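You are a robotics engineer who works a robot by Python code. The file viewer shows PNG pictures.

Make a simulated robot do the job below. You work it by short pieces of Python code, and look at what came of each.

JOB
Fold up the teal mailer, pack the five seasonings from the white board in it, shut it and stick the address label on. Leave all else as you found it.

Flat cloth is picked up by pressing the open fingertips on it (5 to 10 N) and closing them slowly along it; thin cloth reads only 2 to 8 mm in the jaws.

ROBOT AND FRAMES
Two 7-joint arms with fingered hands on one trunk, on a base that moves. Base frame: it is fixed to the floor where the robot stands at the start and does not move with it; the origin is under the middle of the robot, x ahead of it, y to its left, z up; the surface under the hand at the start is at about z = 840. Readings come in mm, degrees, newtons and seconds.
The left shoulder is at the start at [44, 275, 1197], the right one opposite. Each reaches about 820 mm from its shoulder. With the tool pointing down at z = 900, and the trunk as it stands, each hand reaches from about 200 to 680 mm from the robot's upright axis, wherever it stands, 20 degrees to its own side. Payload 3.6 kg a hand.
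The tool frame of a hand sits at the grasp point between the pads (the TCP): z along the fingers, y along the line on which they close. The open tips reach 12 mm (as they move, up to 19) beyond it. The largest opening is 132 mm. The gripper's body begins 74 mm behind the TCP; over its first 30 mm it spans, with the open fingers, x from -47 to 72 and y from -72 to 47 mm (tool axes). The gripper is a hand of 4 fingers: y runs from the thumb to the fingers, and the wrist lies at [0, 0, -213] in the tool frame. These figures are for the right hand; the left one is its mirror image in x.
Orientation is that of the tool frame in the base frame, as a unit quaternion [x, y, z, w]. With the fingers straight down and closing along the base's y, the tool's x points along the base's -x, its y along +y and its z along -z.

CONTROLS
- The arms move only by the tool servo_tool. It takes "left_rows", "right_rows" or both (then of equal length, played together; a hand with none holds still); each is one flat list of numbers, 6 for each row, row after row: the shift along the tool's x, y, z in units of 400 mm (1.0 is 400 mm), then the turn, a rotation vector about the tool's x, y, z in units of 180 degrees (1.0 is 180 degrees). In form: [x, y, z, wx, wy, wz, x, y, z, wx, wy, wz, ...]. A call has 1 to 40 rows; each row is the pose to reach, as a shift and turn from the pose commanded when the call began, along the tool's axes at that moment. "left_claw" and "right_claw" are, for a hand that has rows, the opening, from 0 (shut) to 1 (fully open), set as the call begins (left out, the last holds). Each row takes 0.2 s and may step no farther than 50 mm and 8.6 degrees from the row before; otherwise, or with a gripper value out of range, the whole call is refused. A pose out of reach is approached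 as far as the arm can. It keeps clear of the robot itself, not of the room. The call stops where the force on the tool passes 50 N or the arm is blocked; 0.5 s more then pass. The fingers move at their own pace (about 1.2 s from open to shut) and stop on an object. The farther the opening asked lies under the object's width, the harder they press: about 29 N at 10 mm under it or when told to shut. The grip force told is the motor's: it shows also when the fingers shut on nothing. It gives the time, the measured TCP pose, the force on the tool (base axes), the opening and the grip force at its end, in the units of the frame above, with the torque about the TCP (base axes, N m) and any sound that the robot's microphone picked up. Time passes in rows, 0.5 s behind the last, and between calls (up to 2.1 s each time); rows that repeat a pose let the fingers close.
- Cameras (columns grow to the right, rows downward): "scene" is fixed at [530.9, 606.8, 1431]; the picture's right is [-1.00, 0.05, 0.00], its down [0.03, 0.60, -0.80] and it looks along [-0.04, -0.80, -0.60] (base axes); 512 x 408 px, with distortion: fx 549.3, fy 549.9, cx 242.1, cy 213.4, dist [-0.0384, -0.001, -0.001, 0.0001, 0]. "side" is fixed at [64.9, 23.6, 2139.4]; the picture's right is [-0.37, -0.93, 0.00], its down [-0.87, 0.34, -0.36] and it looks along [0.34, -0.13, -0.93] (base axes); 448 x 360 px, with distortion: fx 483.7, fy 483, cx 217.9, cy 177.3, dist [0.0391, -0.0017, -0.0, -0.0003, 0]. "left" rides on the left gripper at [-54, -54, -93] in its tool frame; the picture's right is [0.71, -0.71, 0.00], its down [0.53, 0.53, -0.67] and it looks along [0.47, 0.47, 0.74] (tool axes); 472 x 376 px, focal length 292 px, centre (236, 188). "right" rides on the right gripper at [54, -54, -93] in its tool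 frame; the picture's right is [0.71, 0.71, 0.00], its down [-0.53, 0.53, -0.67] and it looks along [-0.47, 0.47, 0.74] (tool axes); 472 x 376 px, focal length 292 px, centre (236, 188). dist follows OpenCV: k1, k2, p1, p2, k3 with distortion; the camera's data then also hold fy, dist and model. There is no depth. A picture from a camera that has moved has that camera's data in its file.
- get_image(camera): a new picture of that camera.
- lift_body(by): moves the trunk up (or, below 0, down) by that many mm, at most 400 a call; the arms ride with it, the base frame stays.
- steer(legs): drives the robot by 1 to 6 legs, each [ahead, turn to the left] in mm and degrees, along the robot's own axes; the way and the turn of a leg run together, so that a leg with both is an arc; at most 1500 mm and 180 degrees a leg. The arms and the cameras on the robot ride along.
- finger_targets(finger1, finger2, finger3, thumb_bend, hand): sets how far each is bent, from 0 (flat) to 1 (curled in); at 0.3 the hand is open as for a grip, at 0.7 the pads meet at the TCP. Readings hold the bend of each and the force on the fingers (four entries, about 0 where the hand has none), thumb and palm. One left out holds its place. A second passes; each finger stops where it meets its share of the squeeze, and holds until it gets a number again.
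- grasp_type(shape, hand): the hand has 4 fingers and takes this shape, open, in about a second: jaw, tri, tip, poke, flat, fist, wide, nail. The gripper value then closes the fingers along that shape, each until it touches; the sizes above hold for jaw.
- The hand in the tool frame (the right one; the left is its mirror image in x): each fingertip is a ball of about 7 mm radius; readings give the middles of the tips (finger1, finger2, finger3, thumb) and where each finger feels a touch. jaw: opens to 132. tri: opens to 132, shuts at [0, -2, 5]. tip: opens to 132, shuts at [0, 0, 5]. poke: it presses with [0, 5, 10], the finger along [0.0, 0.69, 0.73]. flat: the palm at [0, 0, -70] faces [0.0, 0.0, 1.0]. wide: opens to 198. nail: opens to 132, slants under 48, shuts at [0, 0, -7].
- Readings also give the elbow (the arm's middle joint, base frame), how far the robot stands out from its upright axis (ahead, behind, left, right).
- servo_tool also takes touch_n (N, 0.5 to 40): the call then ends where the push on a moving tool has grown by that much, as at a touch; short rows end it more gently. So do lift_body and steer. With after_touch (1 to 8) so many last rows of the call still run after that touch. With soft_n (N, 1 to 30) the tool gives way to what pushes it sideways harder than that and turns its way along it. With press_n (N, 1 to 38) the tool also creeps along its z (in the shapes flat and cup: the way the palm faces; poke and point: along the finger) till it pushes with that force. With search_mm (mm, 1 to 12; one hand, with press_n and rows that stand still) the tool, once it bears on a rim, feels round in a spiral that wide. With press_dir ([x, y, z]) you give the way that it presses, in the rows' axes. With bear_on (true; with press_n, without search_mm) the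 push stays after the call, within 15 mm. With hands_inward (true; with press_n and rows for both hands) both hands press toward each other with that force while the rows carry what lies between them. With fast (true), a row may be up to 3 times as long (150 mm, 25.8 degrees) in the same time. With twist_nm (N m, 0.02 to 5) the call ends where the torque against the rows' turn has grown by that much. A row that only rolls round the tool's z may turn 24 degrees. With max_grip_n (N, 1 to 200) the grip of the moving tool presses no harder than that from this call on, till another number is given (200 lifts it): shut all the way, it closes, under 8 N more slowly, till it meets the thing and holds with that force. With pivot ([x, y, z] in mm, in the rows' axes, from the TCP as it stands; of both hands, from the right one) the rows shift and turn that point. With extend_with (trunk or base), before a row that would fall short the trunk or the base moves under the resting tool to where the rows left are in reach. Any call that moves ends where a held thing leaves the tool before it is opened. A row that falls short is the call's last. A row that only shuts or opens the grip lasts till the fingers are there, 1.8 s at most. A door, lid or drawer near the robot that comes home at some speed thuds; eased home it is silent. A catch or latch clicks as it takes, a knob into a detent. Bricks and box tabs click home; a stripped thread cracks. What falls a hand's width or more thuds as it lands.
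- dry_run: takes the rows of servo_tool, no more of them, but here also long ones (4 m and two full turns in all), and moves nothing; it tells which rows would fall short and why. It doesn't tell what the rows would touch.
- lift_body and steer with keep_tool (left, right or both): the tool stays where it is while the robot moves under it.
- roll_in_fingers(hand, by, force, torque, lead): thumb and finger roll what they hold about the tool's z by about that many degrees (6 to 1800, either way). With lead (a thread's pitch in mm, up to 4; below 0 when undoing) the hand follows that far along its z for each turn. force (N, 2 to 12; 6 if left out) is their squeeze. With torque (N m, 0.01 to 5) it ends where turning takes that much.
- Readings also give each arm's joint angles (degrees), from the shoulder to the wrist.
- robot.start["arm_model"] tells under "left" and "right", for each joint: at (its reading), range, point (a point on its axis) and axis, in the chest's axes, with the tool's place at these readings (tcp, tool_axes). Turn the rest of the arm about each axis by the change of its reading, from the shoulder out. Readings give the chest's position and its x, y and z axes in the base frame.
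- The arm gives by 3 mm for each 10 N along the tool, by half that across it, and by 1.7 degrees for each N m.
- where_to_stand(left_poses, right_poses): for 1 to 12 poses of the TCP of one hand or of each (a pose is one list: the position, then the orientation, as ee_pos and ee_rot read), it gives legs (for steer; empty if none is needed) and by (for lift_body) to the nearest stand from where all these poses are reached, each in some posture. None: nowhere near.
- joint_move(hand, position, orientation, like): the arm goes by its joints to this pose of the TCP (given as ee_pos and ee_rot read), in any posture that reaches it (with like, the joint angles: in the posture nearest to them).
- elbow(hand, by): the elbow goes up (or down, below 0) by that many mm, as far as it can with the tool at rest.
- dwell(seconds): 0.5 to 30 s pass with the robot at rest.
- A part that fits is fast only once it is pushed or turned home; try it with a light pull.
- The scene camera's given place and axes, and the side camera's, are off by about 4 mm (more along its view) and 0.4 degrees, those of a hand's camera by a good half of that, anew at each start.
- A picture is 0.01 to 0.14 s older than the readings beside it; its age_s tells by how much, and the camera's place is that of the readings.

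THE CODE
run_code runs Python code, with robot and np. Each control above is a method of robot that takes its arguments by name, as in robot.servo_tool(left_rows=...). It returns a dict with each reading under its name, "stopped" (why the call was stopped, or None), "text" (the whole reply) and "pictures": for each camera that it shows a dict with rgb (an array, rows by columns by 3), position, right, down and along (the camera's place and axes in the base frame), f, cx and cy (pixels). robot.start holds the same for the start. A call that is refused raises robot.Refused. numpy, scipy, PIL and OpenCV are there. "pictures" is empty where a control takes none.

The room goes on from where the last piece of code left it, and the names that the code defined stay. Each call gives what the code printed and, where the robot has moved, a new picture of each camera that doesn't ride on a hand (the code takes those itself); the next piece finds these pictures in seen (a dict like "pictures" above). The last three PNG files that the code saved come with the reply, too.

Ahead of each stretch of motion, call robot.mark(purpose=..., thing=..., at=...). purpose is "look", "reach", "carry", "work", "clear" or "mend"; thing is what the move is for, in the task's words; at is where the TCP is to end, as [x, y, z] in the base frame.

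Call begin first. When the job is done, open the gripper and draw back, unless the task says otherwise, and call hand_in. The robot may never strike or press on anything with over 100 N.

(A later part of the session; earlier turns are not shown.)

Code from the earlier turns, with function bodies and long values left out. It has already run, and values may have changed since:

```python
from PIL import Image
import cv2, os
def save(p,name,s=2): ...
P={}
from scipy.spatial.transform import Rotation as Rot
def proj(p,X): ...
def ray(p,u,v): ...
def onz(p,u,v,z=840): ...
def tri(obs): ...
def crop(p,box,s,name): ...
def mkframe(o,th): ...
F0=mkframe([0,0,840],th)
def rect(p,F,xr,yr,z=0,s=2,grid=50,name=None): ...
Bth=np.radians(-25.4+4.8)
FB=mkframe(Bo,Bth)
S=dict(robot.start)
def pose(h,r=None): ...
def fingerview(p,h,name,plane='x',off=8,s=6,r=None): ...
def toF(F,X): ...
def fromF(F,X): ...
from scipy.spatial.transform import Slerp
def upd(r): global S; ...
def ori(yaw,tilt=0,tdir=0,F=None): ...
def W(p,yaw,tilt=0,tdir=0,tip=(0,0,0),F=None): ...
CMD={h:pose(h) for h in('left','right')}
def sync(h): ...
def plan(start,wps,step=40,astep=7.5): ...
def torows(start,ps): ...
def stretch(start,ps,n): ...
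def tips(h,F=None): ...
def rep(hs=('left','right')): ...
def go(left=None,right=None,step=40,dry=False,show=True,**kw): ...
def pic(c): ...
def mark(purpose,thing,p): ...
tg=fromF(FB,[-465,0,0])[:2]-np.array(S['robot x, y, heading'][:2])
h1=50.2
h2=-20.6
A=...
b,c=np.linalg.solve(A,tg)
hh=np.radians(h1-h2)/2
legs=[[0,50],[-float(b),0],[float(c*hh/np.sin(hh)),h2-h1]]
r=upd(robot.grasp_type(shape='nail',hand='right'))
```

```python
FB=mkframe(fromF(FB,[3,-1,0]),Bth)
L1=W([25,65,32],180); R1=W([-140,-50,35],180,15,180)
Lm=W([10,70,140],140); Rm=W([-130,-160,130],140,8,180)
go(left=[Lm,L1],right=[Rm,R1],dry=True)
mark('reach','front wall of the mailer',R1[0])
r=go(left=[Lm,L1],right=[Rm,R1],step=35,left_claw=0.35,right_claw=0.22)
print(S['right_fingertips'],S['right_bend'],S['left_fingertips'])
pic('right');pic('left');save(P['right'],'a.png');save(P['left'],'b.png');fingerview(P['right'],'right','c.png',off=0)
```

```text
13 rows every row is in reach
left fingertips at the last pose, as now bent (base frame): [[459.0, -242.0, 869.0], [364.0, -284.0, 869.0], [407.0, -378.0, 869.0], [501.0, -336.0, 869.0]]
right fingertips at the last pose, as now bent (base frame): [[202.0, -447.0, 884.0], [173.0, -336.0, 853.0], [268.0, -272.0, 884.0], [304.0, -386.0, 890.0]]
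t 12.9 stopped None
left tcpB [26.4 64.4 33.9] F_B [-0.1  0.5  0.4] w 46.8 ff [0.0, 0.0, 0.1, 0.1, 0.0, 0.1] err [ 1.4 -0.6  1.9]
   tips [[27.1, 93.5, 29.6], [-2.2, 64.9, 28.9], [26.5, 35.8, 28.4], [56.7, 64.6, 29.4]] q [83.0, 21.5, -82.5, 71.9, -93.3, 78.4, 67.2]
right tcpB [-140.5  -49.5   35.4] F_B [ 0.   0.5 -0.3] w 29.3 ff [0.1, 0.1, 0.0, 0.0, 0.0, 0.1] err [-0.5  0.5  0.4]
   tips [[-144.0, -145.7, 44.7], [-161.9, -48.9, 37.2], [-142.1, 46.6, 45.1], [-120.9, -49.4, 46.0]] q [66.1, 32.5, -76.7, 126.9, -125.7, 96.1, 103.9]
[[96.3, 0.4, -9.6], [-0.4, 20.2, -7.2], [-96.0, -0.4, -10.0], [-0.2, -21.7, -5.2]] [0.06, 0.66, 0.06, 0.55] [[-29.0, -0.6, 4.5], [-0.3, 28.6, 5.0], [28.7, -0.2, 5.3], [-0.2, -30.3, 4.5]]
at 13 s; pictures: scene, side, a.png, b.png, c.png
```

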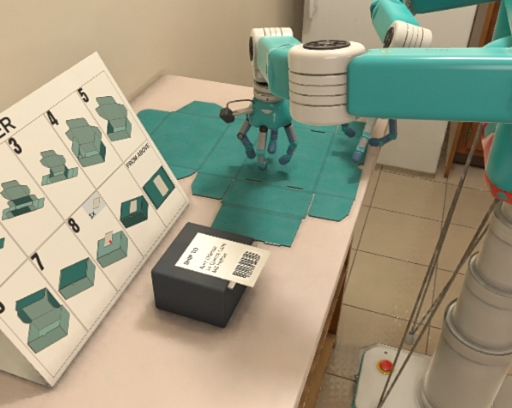

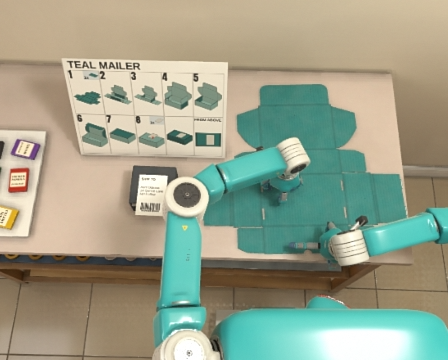

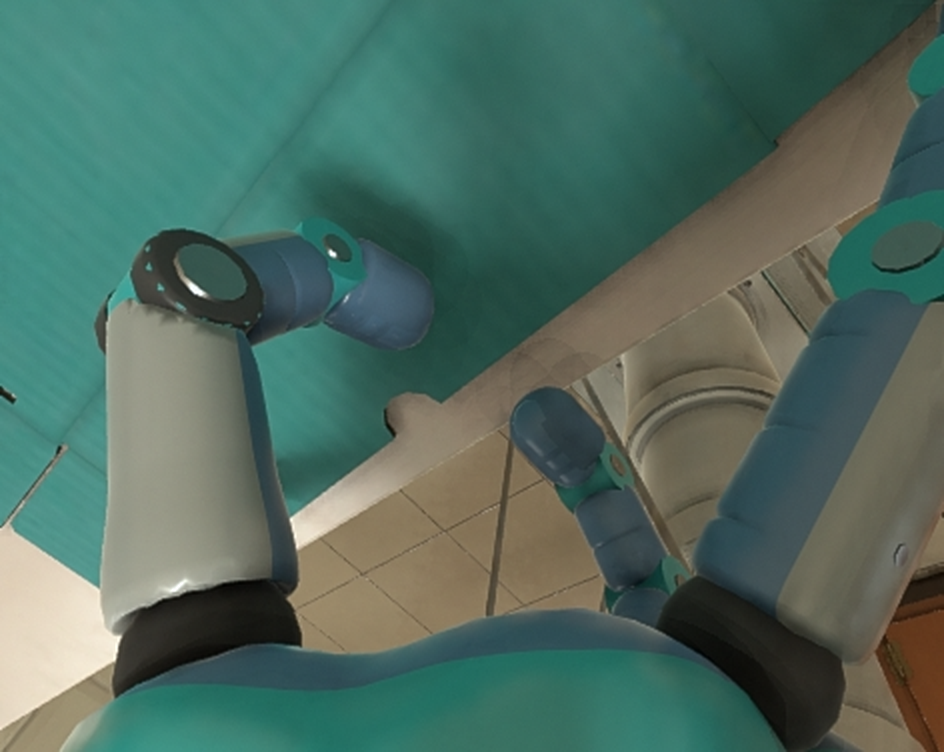

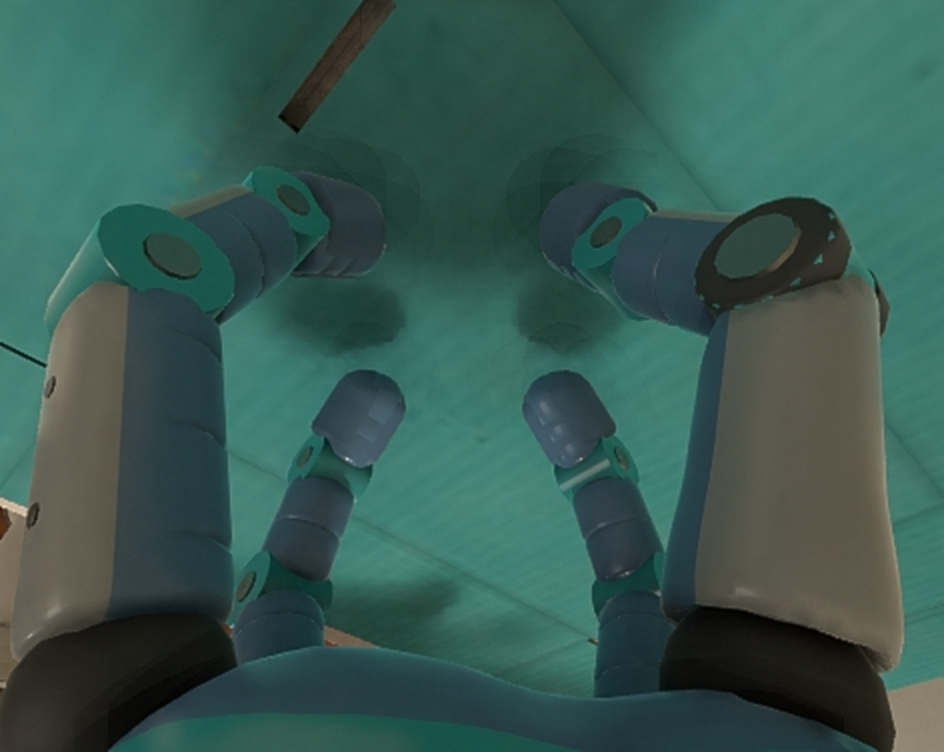

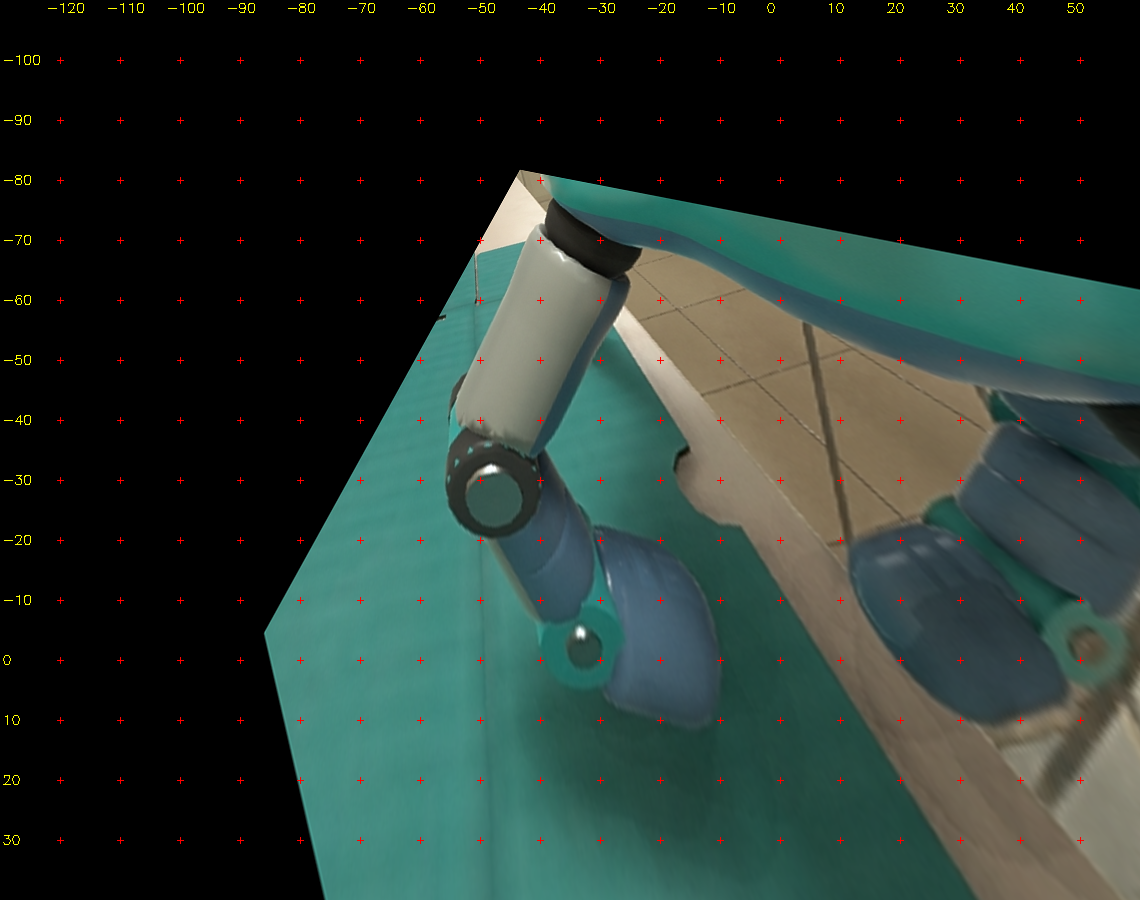

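```python
crop(P['right'],(140,90,340,270),6,'a.png')
rect(P['right'],FB,(-190,-60),(-140,40),z=2,s=6,grid=10,name='b.png')
print(tri([(P['right'],335/2,246/2),(P['right'],335/2,246/2+1e-3)]) if False else '')
t,R=pose('right')
for n,(u,v) in dict(dip=(335,246),pip=(210,272),dip2=(618,465),pip2=(678,575)).items():
    d=R.T@ray(P['right'],u/2,v/2); c=R.T@(P['right']['position']-t)
    print(n,[c+d*(o-c[0])/d[0] for o in (7,8,9)])
crop(seen['scene'],(330,100,410,180),10,'c.png')
```

```text
dip [array([  7. , -35.6, -14. ]), array([  8. , -36. , -15.7]), array([  9. , -36.4, -17.4])]
pip [array([  7. , -48.5, -36.1]), array([  8. , -48.6, -37.3]), array([  9. , -48.7, -38.5])]
dip2 [array([  7. ,  38.1, -14.2]), array([  8. ,  36.2, -15.9]), array([  9. ,  34.3, -17.6])]
pip2 [array([  7. ,  52.2, -34.1]), array([  8. ,  50. , -35.4]), array([  9. ,  47.7, -36.6])]
at 13 s; pictures: a.png, b.png, c.png
```

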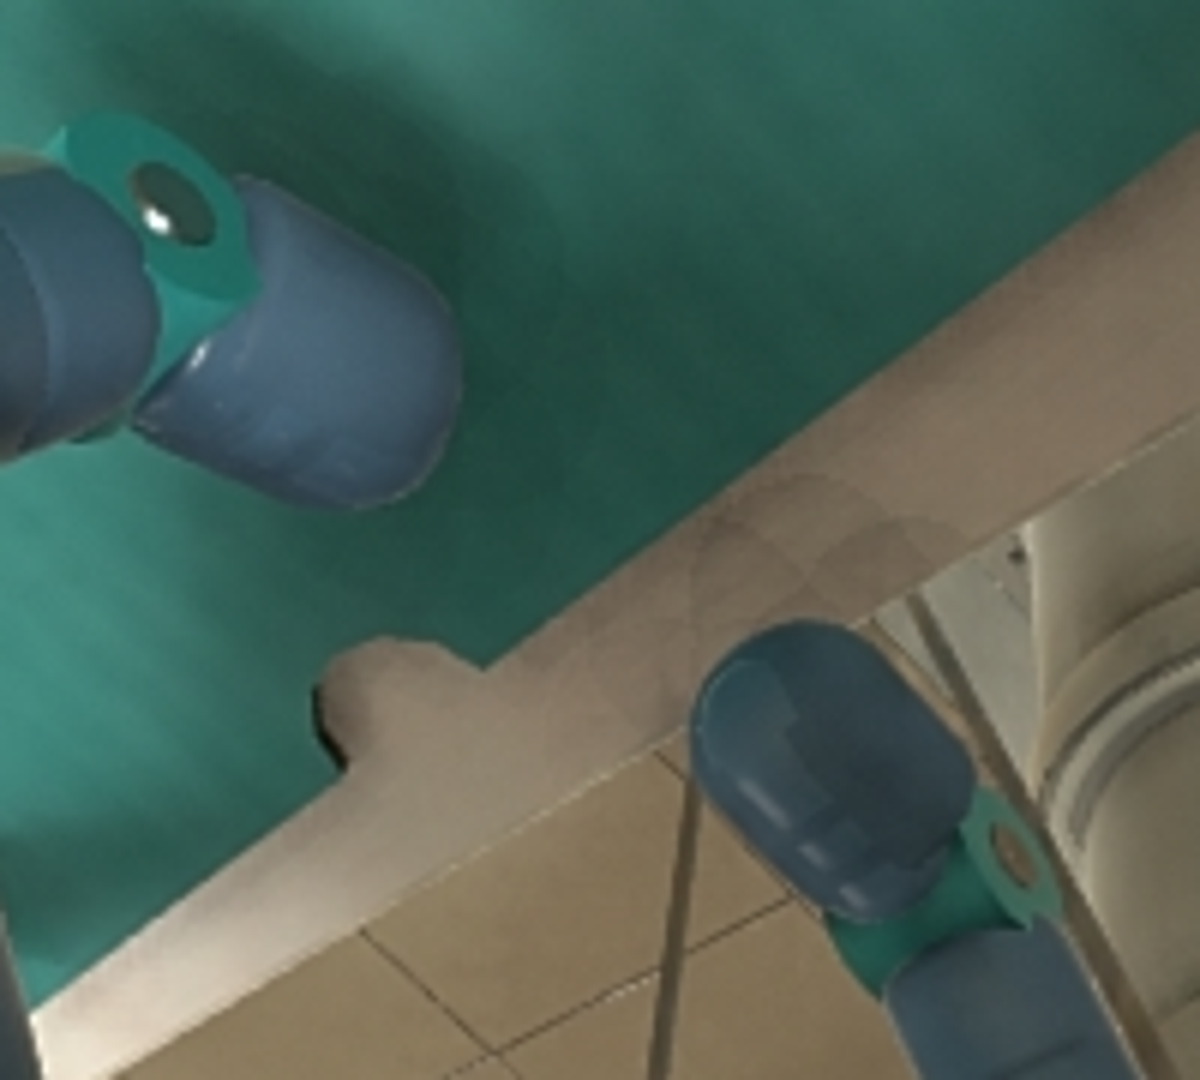

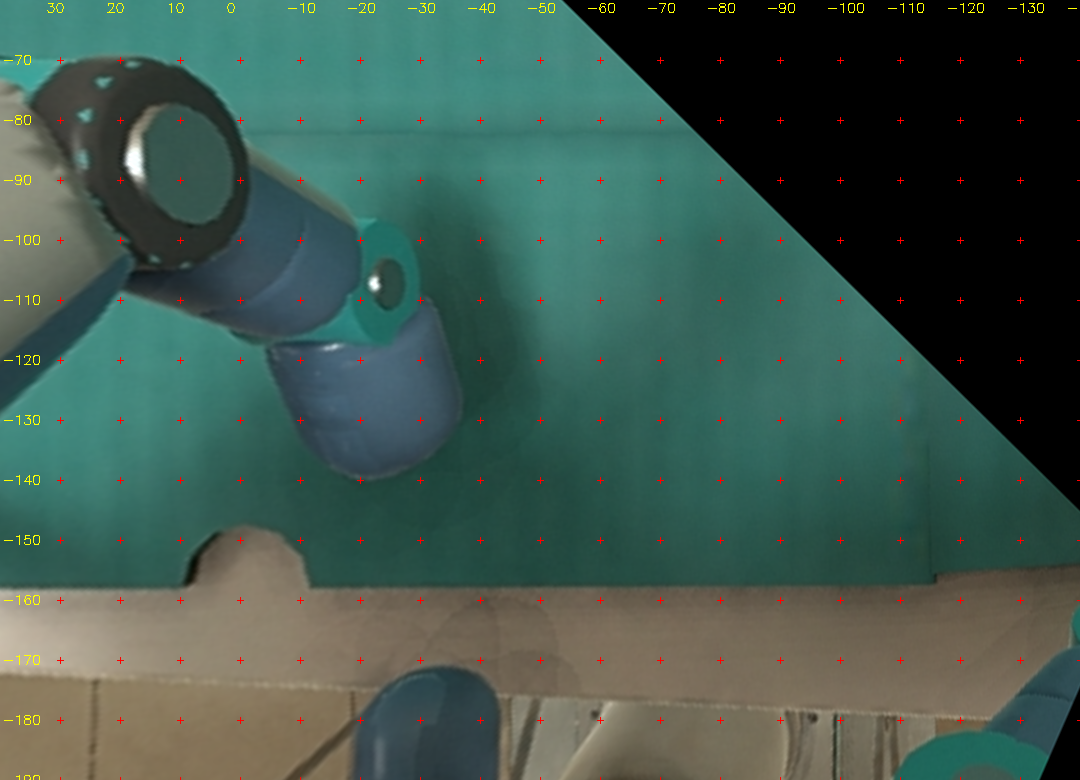

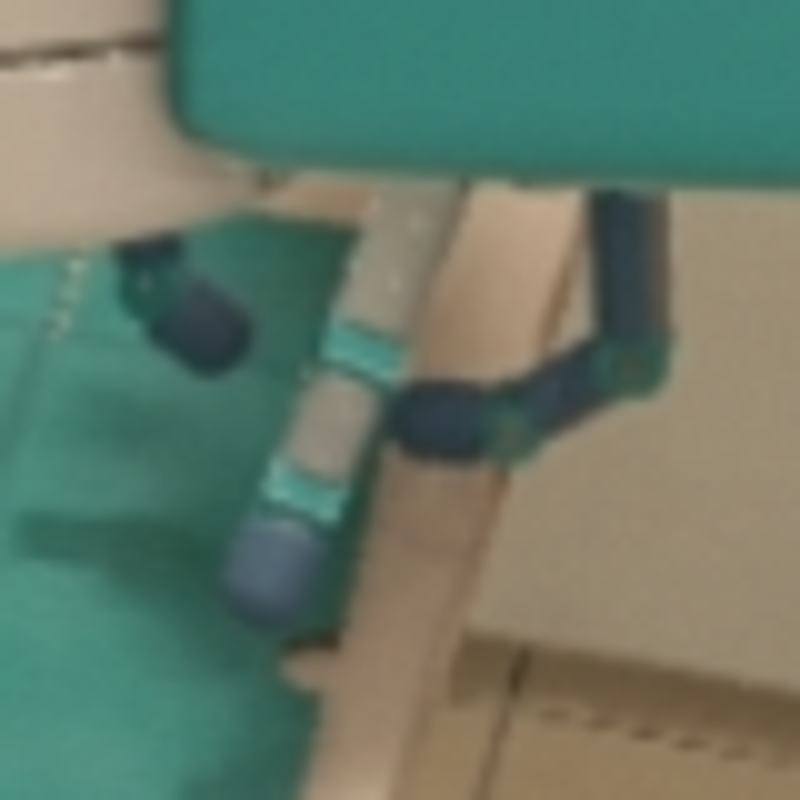

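```python
TF2=(0,20.2,-7.0)
L2=W([25,65,18],180); R2=W([-170,-70,18],180,10,180,tip=TF2)
mark('reach','front wall of the mailer',R2[0])
go(left=[L2],right=[R2],step=20)
mark('work','hold the base of the mailer down',L2[0])
go(left=[L2,L2,L2],press_n=12,bear_on=True)
mark('reach','front wall of the mailer',W([-170,-70,7],180,10,180,tip=TF2)[0])
go(right=[W([-170,-70,2],180,10,180,tip=TF2)],step=2,touch_n=2.5)
rep(['left']);print(S['right_fingertips'])
pic('right');save(P['right'],'a.png');rect(P['right'],FB,(-190,-60),(-140,40),z=2,s=6,grid=10,name='b.png');
```

```text
t 13.7 stopped None
left tcpB [25.9 64.7 20.5] F_B [-0.4  0.7  1.4] w 46.8 ff [0.0, 0.0, 0.0, 0.1, 0.0, 0.1] err [ 0.9 -0.3  2.5]
   tips [[26.6, 93.7, 16.2], [-2.7, 65.1, 15.5], [26.0, 36.0, 15.0], [56.2, 64.8, 16.0]] q [81.9, 20.6, -83.2, 70.7, -94.0, 77.3, 66.7]
right tcpB [-150.7  -70.5   14.9] F_B [ 0.3 -0.4  0.2] w 29.3 ff [0.0, 0.1, 0.0, 0.0, 0.0, 0.0] err [-1.8 -0.5  0.3]
   tips [[-152.4, -166.8, 24.0], [-171.8, -70.1, 18.5], [-152.3, 25.5, 25.1], [-130.2, -70.2, 23.8]] q [63.8, 36.3, -77.8, 126.7, -123.1, 91.9, 100.5]
t 14.8 stopped None
left tcpB [24.4 64.2 15. ] F_B [-0.8  1.7 13.1] w 47.6 ff [3.7, 4.0, 5.4, 0.0, 0.0, 0.0] err [-0.1  0.2  3.9]
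   tips [[24.2, 94.4, 10.0], [-4.2, 64.7, 10.0], [24.6, 35.6, 9.5], [54.7, 64.4, 10.6]] q [81.5, 20.2, -83.4, 70.0, -94.4, 76.8, 66.4]
  >> left_touch: [[-29.0, 0.6, 12.0], [0.8, 29.2, 12.6], [28.4, 0.4, 12.2], -]
t 17.0 stopped stopped in row 8 (right hand): the force on the tool changed by as much as was asked; the commanded pose now lies on the row's line, as far along as the tool got
right tcpB [-152.   -70.7    4. ] F_B [0.1 0.3 1.2] w 29.2 ff [0.0, 1.7, 0.0, 0.0, 0.0, 0.1] err [-0.   0.   0.4]
   tips [[-153.8, -167.0, 13.1], [-173.1, -70.3, 7.6], [-153.6, 25.3, 14.2], [-131.5, -70.4, 12.9]] q [62.6, 36.0, -79.0, 125.6, -125.0, 90.9, 100.0]
  >> left_touch: [[-29.0, -0.1, 12.9], [0.6, 29.4, 13.9], [28.9, 0.1, 13.4], -]
  >> right_touch: [-, [1.0, 22.4, -0.5], -, -]
t 17.0 stopped stopped in row 8 (right hand): the force on the tool changed by as much as was asked; the commanded pose now lies on the row's line, as far along as the tool got
left tcpB [24.5 64.4 15.4] F_B [-1.   0.1 10.8] w 47.1 ff [4.7, 3.5, 2.9, 0.1, 0.1, 0.0] err [-0.1  0.4  4.3]
   tips [[24.4, 94.5, 10.2], [-4.1, 64.8, 10.4], [24.5, 35.7, 10.1], [54.8, 64.4, 10.9]] q [81.4, 20.4, -83.3, 70.1, -94.3, 76.7, 66.4]
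  >> left_touch: [[-29.0, -0.1, 12.9], [0.6, 29.4, 13.9], [28.9, 0.1, 13.4], -]
  >> right_touch: [-, [1.0, 22.4, -0.5], -, -]
[[96.3, 0.4, -9.6], [-0.4, 20.2, -7.2], [-96.0, -0.4, -10.0], [-0.2, -21.7, -5.2]]
at 17 s; pictures: scene, side, a.png, b.png
```

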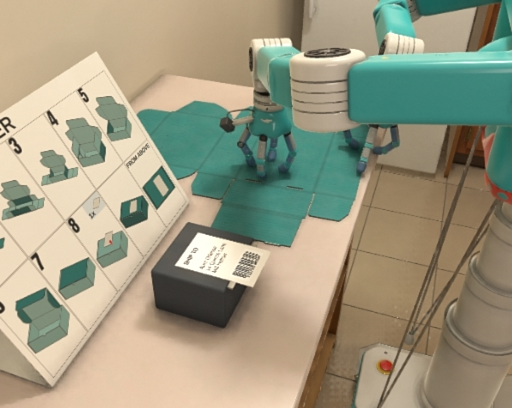

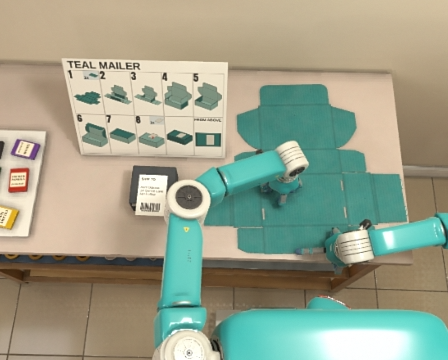

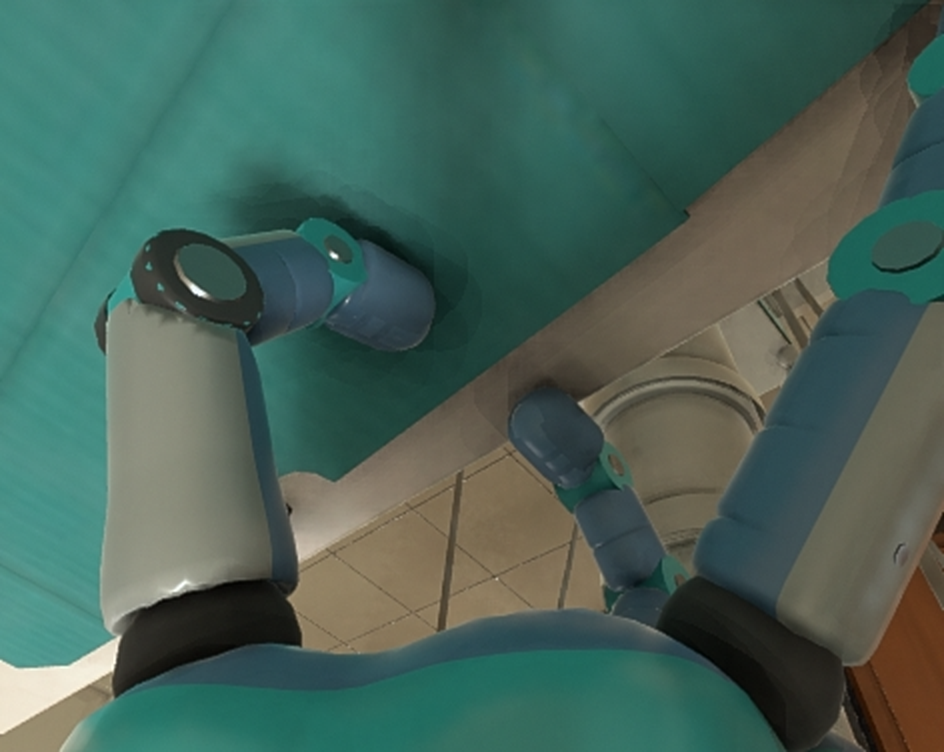

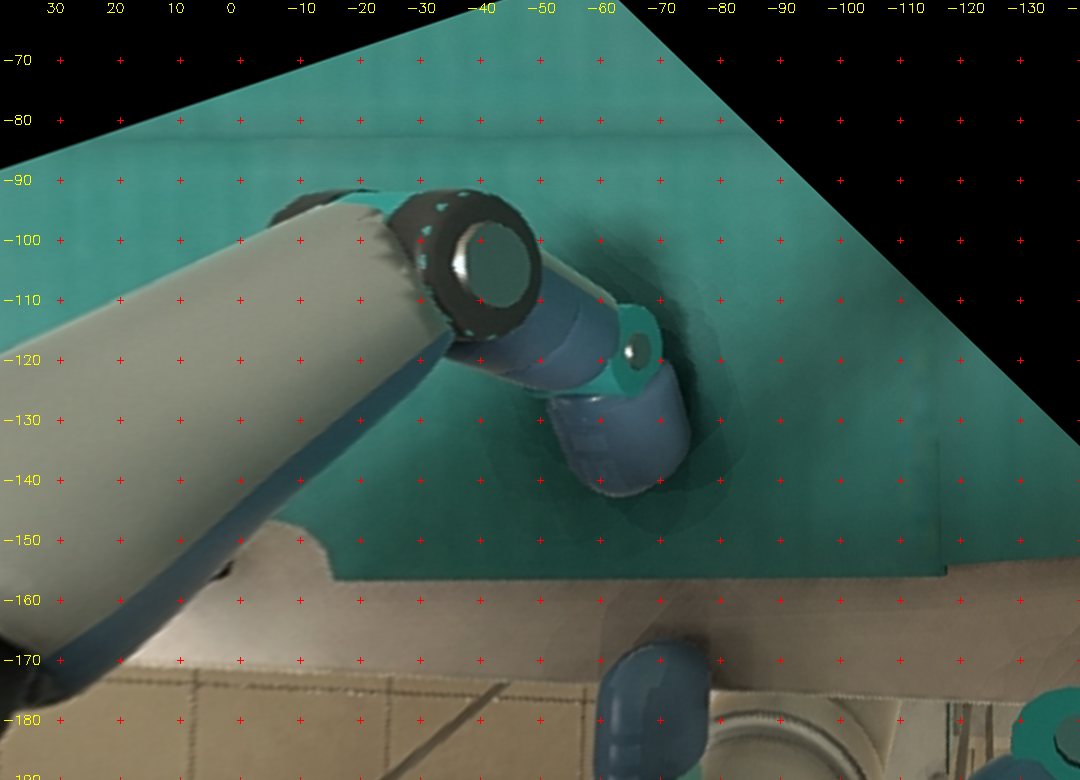

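```python
def shift(h,d):
    return (CMD[h][0]+FB[1]@np.array(d,float),CMD[h][1])
sync('right')
mark('work','front wall of the mailer',shift('right',[15,0,0])[0])
r=go(right=[shift('right',[15,0,-0.7])],step=2,touch_n=7)
rep(['left']);print(S['right_fingertips'])
pic('right');crop(P['right'],(140,90,340,270),6,'a.png');crop(pic('scene'),(300,100,410,230),8,'c.png')
```

```text
t 19.1 stopped None
right tcpB [-136.3  -68.9    4.5] F_B [-3.8 -1.1  4.8] w 29.8 ff [0.0, 5.8, 0.0, 0.0, 0.1, 0.0] err [0.7 1.7 1.2]
   tips [[-137.9, -165.2, 13.7], [-158.7, -69.0, 6.7], [-138.0, 27.1, 14.6], [-115.8, -68.6, 13.3]] q [63.2, 36.2, -78.2, 123.1, -123.8, 89.7, 97.5]
  >> left_touch: [[-29.0, 0.6, 13.6], [0.1, 30.2, 12.7], [31.7, 0.1, 13.3], -]
  >> right_touch: [-, [0.6, 20.9, -0.9], -, -]
t 19.1 stopped None
left tcpB [24.6 65.3 16.8] F_B [-0.3  1.7 10.8] w 47.2 ff [2.8, 6.3, 2.8, 0.0, 0.0, 0.1] err [0.  1.3 5.7]
   tips [[25.2, 95.1, 10.7], [-5.4, 64.9, 11.0], [24.2, 33.2, 12.7], [54.9, 65.3, 12.2]] q [81.5, 20.3, -83.2, 69.8, -94.1, 76.8, 66.1]
  >> left_touch: [[-29.0, 0.6, 13.6], [0.1, 30.2, 12.7], [31.7, 0.1, 13.3], -]
  >> right_touch: [-, [0.6, 20.9, -0.9], -, -]
[[96.3, 0.4, -9.6], [0.0, 21.7, -5.9], [-96.0, -0.4, -10.0], [-0.2, -21.7, -5.2]]
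at 19 s; pictures: scene, side, a.png, c.png
```

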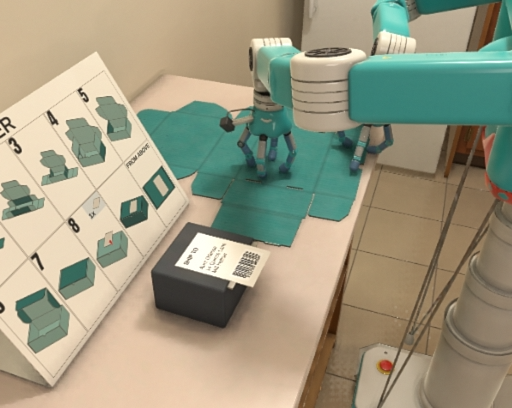

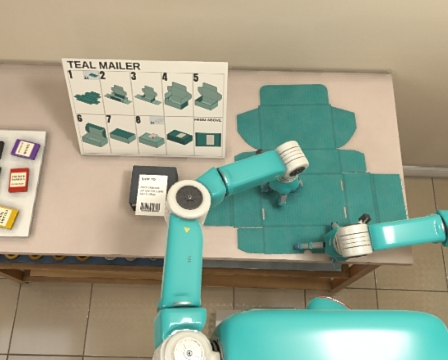

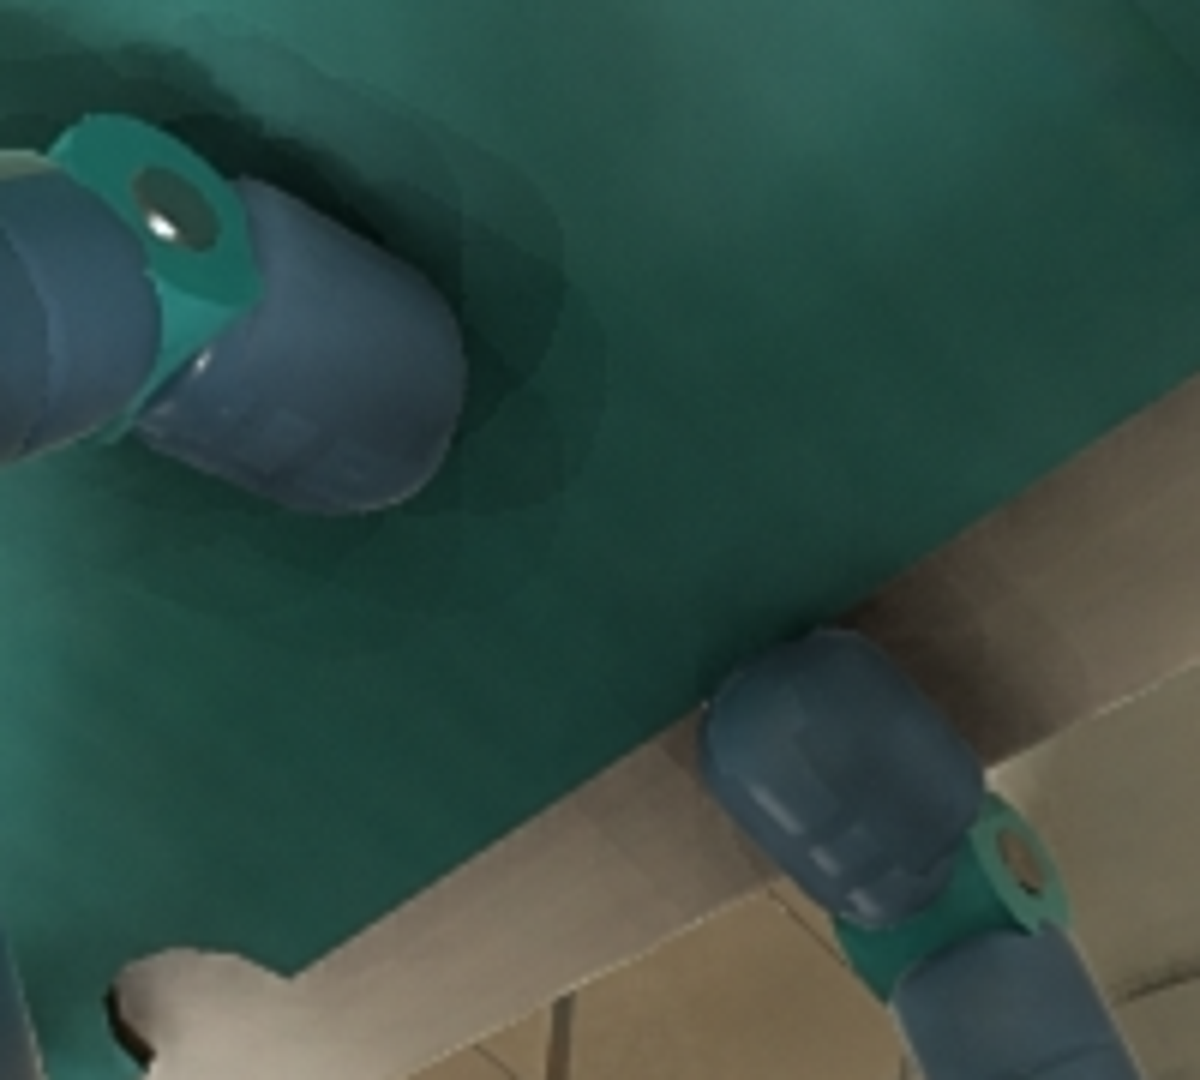

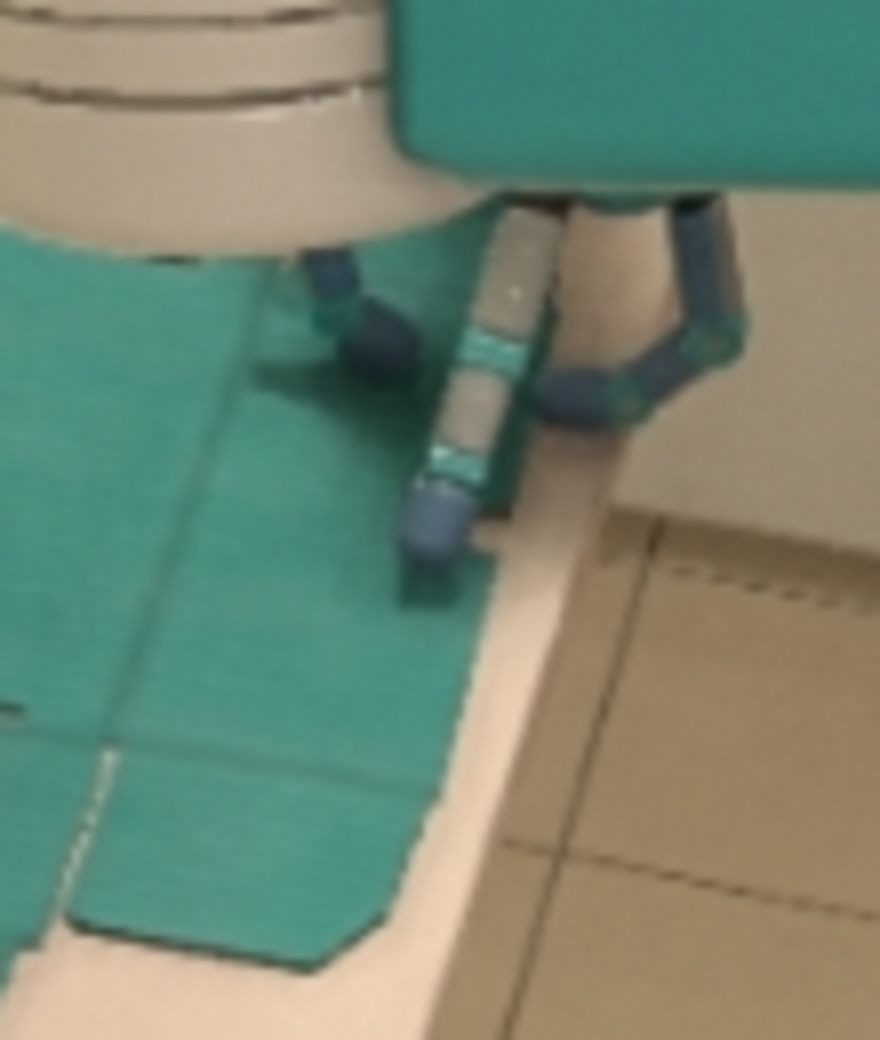

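```python
def ball(im,p,X,F,xr,yr,z,s,r=7):
    # outline of a ball as seen in a rectified picture
    c=p['position']; d=X-c; D=np.linalg.norm(d); d/=D; e1=np.cross(d,[0,0,1.]); e1/=np.linalg.norm(e1); e2=np.cross(d,e1)
    for a in np.linspace(0,2*np.pi,40):
        Q=X+r*(np.cos(a)*e1+np.sin(a)*e2); q=toF(F,c+(Q-c)*(F[0][2]+z-c[2])/(Q-c)[2])
        cv2.circle(im,(int((yr[1]-q[1])*s),int((xr[1]-q[0])*s)),1,(255,255,255),-1)
xr,yr=(-190,-60),(-140,40)
im=rect(P['right'],FB,xr,yr,z=3,s=6,grid=10)
for t in tips('right'): ball(im,P['right'],fromF(FB,t),FB,xr,yr,3,6)
Image.fromarray(im).save('a.png')
print(toF(FB,P['right']['position']),S['right_wrist_torque'])
print(S['text'])
```

```text
[ -99.7 -123.3  104.3] [0.07, 0.09, -0.01]
time: 19.1
left_ee_pos: [432.4, -310.1, 856.8]
left_ee_rot: [-0.567, 0.823, 0.002, 0.001]
left_contact_force: [0.3, 1.7, 10.8]
left_still pressing with: 12
left_wrist_torque: [0.09, 0.15, -0.02]
left_grip_width: 47.2
left_gripper_force: 0.1
left_shape: jaw
left_bend: [0.56, 0.56, 0.55, 0.55]
left_finger forces: [2.8, 6.3, 2.8, 0.0, 0.0, 0.1]
left_fingertips: [[-29.8, -0.5, 6.2], [0.5, 30.0, 5.9], [32.1, 0.2, 4.0], [-0.2, -30.3, 4.5]]
left_touch: [[-29.0, 0.6, 13.6], [0.1, 30.2, 12.7], [31.7, 0.1, 13.3], -]
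left_joint angles: [81.5, 20.3, -83.2, 69.8, -94.1, 76.8, 66.1]
left_elbow: [390.4, -34.3, 1137.1]
right_ee_pos: [234.6, -379.1, 844.5]
right_ee_rot: [-0.569, 0.818, -0.069, 0.049]
right_contact_force: [-3.9, 0.3, 4.8]
right_wrist_torque: [0.07, 0.09, -0.01]
right_grip_width: 29.8
right_gripper_force: 0.0
right_shape: nail
right_bend: [0.06, 0.65, 0.06, 0.55]
right_finger forces: [0.0, 5.8, 0.0, 0.0, 0.1, 0.0]
right_fingertips: [[96.3, 0.4, -9.6], [0.0, 21.7, -5.9], [-96.0, -0.4, -10.0], [-0.2, -21.7, -5.2]]
right_touch: [-, [0.6, 20.9, -0.9], -, -]
right_joint angles: [63.2, 36.2, -78.2, 123.1, -123.8, 89.7, 97.5]
right_elbow: [110.0, -643.4, 1073.9]
right joints allow a turn about the tool's z of: [100.0, -310.0]
trunk travel left (down, up): [-450.0, 226.0]
robot x, y, heading: [-35.1, -164.2, -21.8]
stands out: [573.0, 254.0, 356.0, 449.0]
chest position: [-38.2, -166.0, 1172.1]
chest axes: [[0.9312, -0.364, -0.0204], [0.3641, 0.9314, 0.0], [0.019, -0.0074, 0.9998]]
at 19 s; pictures: a.png
```

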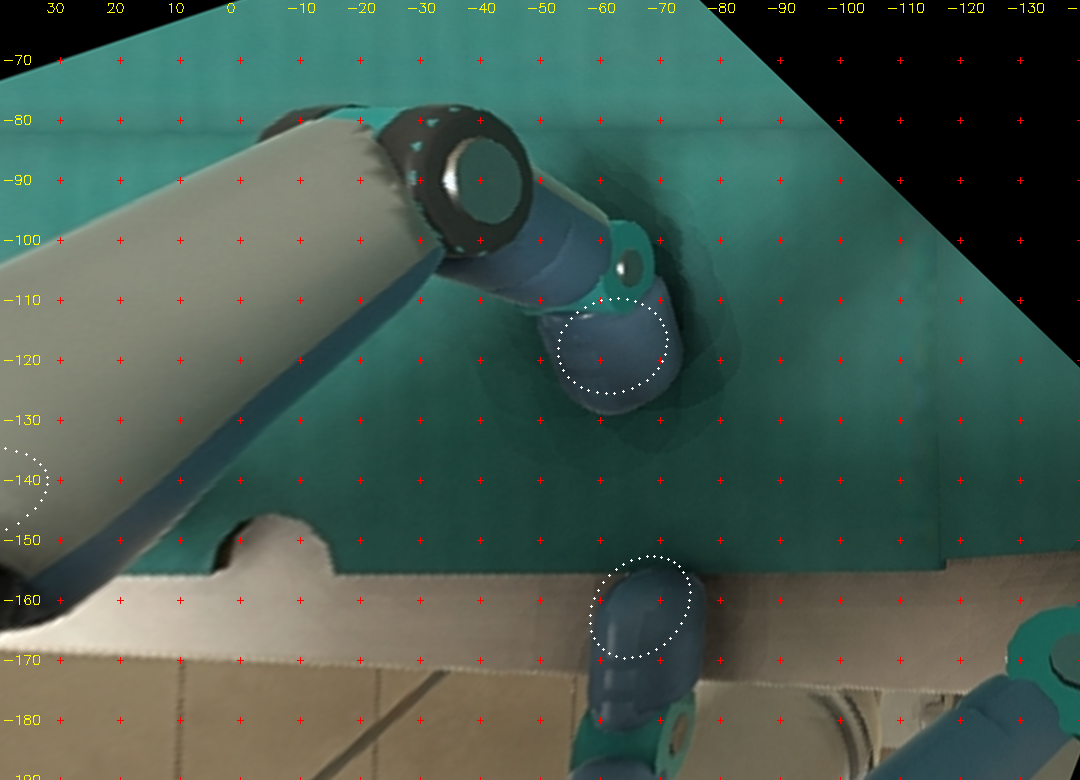

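```python
r=go(right=[shift('right',[4.5,0,0.5])],step=1.5,touch_n=6)
rep(['left']);print(S['right_fingertips'])
def look(h,xr,yr,z=3,s=6,name='a.png',grid=10):
    pic(h); im=rect(P[h],FB,xr,yr,z=z,s=s,grid=grid)
    for t in tips(h): ball(im,P[h],fromF(FB,t),FB,xr,yr,z,s)
    Image.fromarray(im).save(name)
look('right',xr,yr);crop(pic('scene'),(300,100,410,230),8,'c.png')
```

```text
t 20.4 stopped None
right tcpB [-133.9  -71.1    4.1] F_B [-7.3 -0.6  4.2] w 30.3 ff [0.0, 8.9, 0.0, 0.1, 0.0, 0.0] err [-1.4 -0.5  0.3]
   tips [[-135.2, -167.4, 13.3], [-157.7, -71.3, 5.5], [-135.8, 24.9, 14.3], [-113.3, -70.8, 12.9]] q [63.3, 36.4, -78.0, 122.5, -123.3, 89.4, 96.7]
  >> left_touch: [[-31.0, 0.8, 12.8], [-1.0, 28.9, 12.3], [29.2, 1.6, 12.7], -]
  >> right_touch: [-, [0.1, 20.6, -1.3], -, -]
t 20.4 stopped None
left tcpB [24.6 64.9 16.7] F_B [ 1.8  0.7 10.8] w 47.8 ff [2.0, 2.4, 7.3, 0.1, 0.1, 0.0] err [0.  1.  5.6]
   tips [[24.9, 96.6, 11.4], [-5.3, 64.4, 11.1], [24.4, 34.8, 11.0], [54.9, 65.0, 12.3]] q [81.3, 20.4, -83.2, 70.2, -94.4, 76.5, 66.3]
  >> left_touch: [[-31.0, 0.8, 12.8], [-1.0, 28.9, 12.3], [29.2, 1.6, 12.7], -]
  >> right_touch: [-, [0.1, 20.6, -1.3], -, -]
[[96.3, 0.4, -9.6], [0.0, 23.3, -5.4], [-96.0, -0.4, -10.0], [-0.2, -21.7, -5.2]]
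at 20 s; pictures: scene, side, a.png, c.png
```

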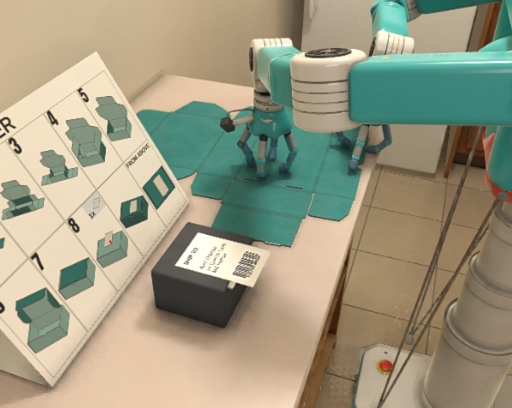

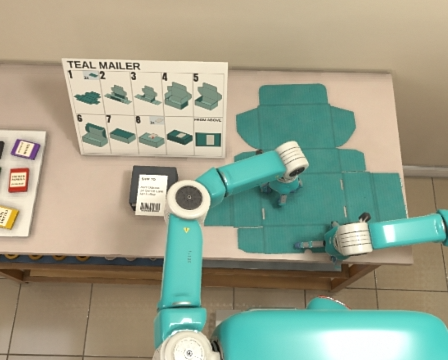

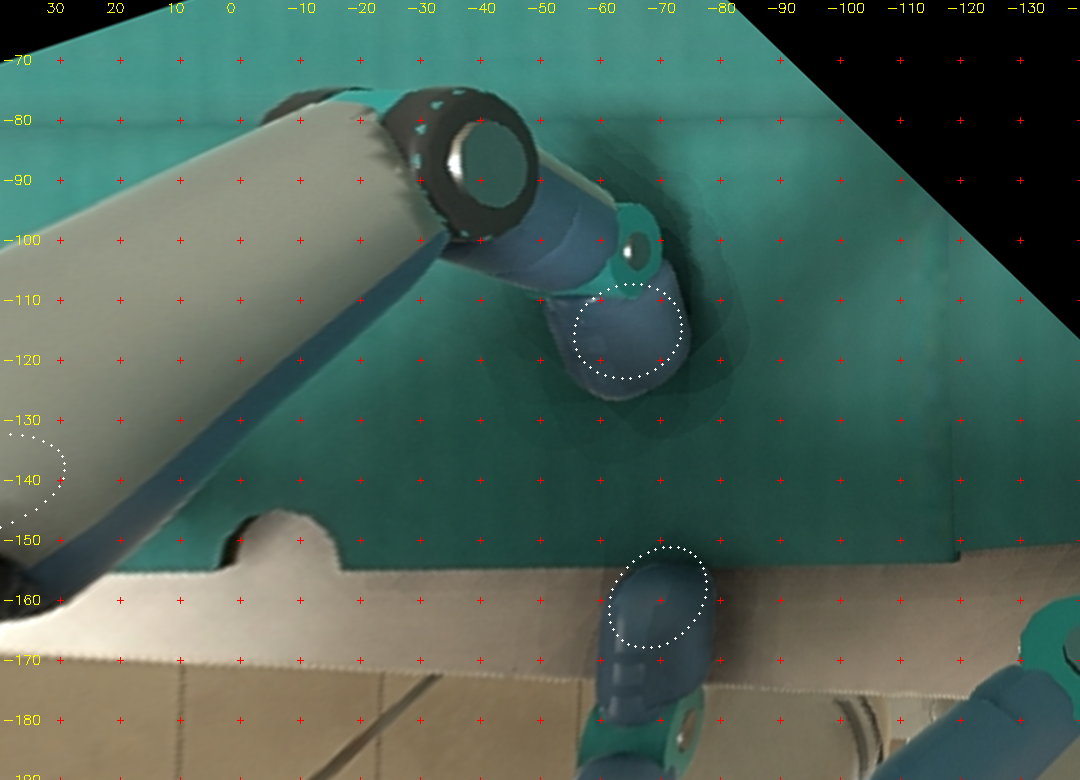

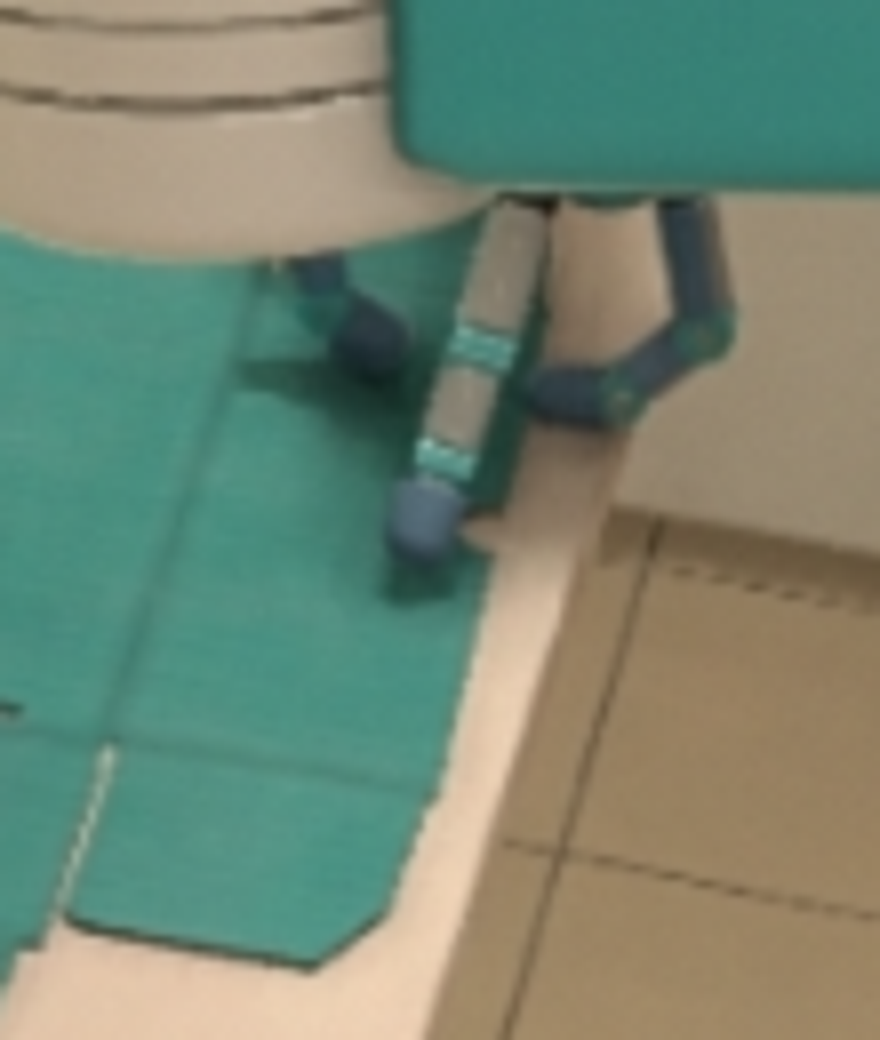

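```python
mark('work','front wall of the mailer',shift('right',[5,0,16])[0])
r=go(right=[shift('right',[1,0,4]),shift('right',[2.5,0,9]),shift('right',[5,0,16])],step=2.5)
rep(['left']);print(S['right_fingertips'])
look('right',xr,yr);crop(pic('scene'),(300,100,410,230),8,'c.png')
```

```text
t 22.5 stopped None
right tcpB [-125.2  -70.1   19.3] F_B [-0.2 -0.4 -0.4] w 28.0 ff [0.0, 0.0, 0.0, 0.0, 0.0, 0.1] err [ 2.3  0.6 -0.5]
   tips [[-126.8, -166.4, 28.7], [-147.3, -70.1, 22.7], [-126.9, 25.9, 29.2], [-104.7, -69.8, 28.2]] q [64.8, 36.9, -76.3, 122.6, -121.4, 90.3, 96.2]
  >> left_touch: [[-29.4, 0.0, 13.2], [1.1, 29.0, 12.8], [28.8, 0.5, 12.6], -]
t 22.5 stopped None
left tcpB [25.6 65.  15.2] F_B [ 1.4 -0.4 12.9] w 46.9 ff [6.2, 5.2, 0.9, 0.1, 0.0, 0.0] err [1.1 1.  4.1]
   tips [[25.6, 95.1, 10.4], [-3.7, 64.5, 10.5], [25.3, 36.3, 10.4], [55.9, 65.2, 10.7]] q [81.5, 20.2, -83.3, 69.9, -94.3, 76.9, 66.4]
  >> left_touch: [[-29.4, 0.0, 13.2], [1.1, 29.0, 12.8], [28.8, 0.5, 12.6], -]
[[96.3, 0.4, -9.6], [-0.1, 21.2, -7.2], [-96.0, -0.4, -10.0], [-0.2, -21.7, -5.2]]
at 22 s; pictures: scene, side, a.png, c.png
```

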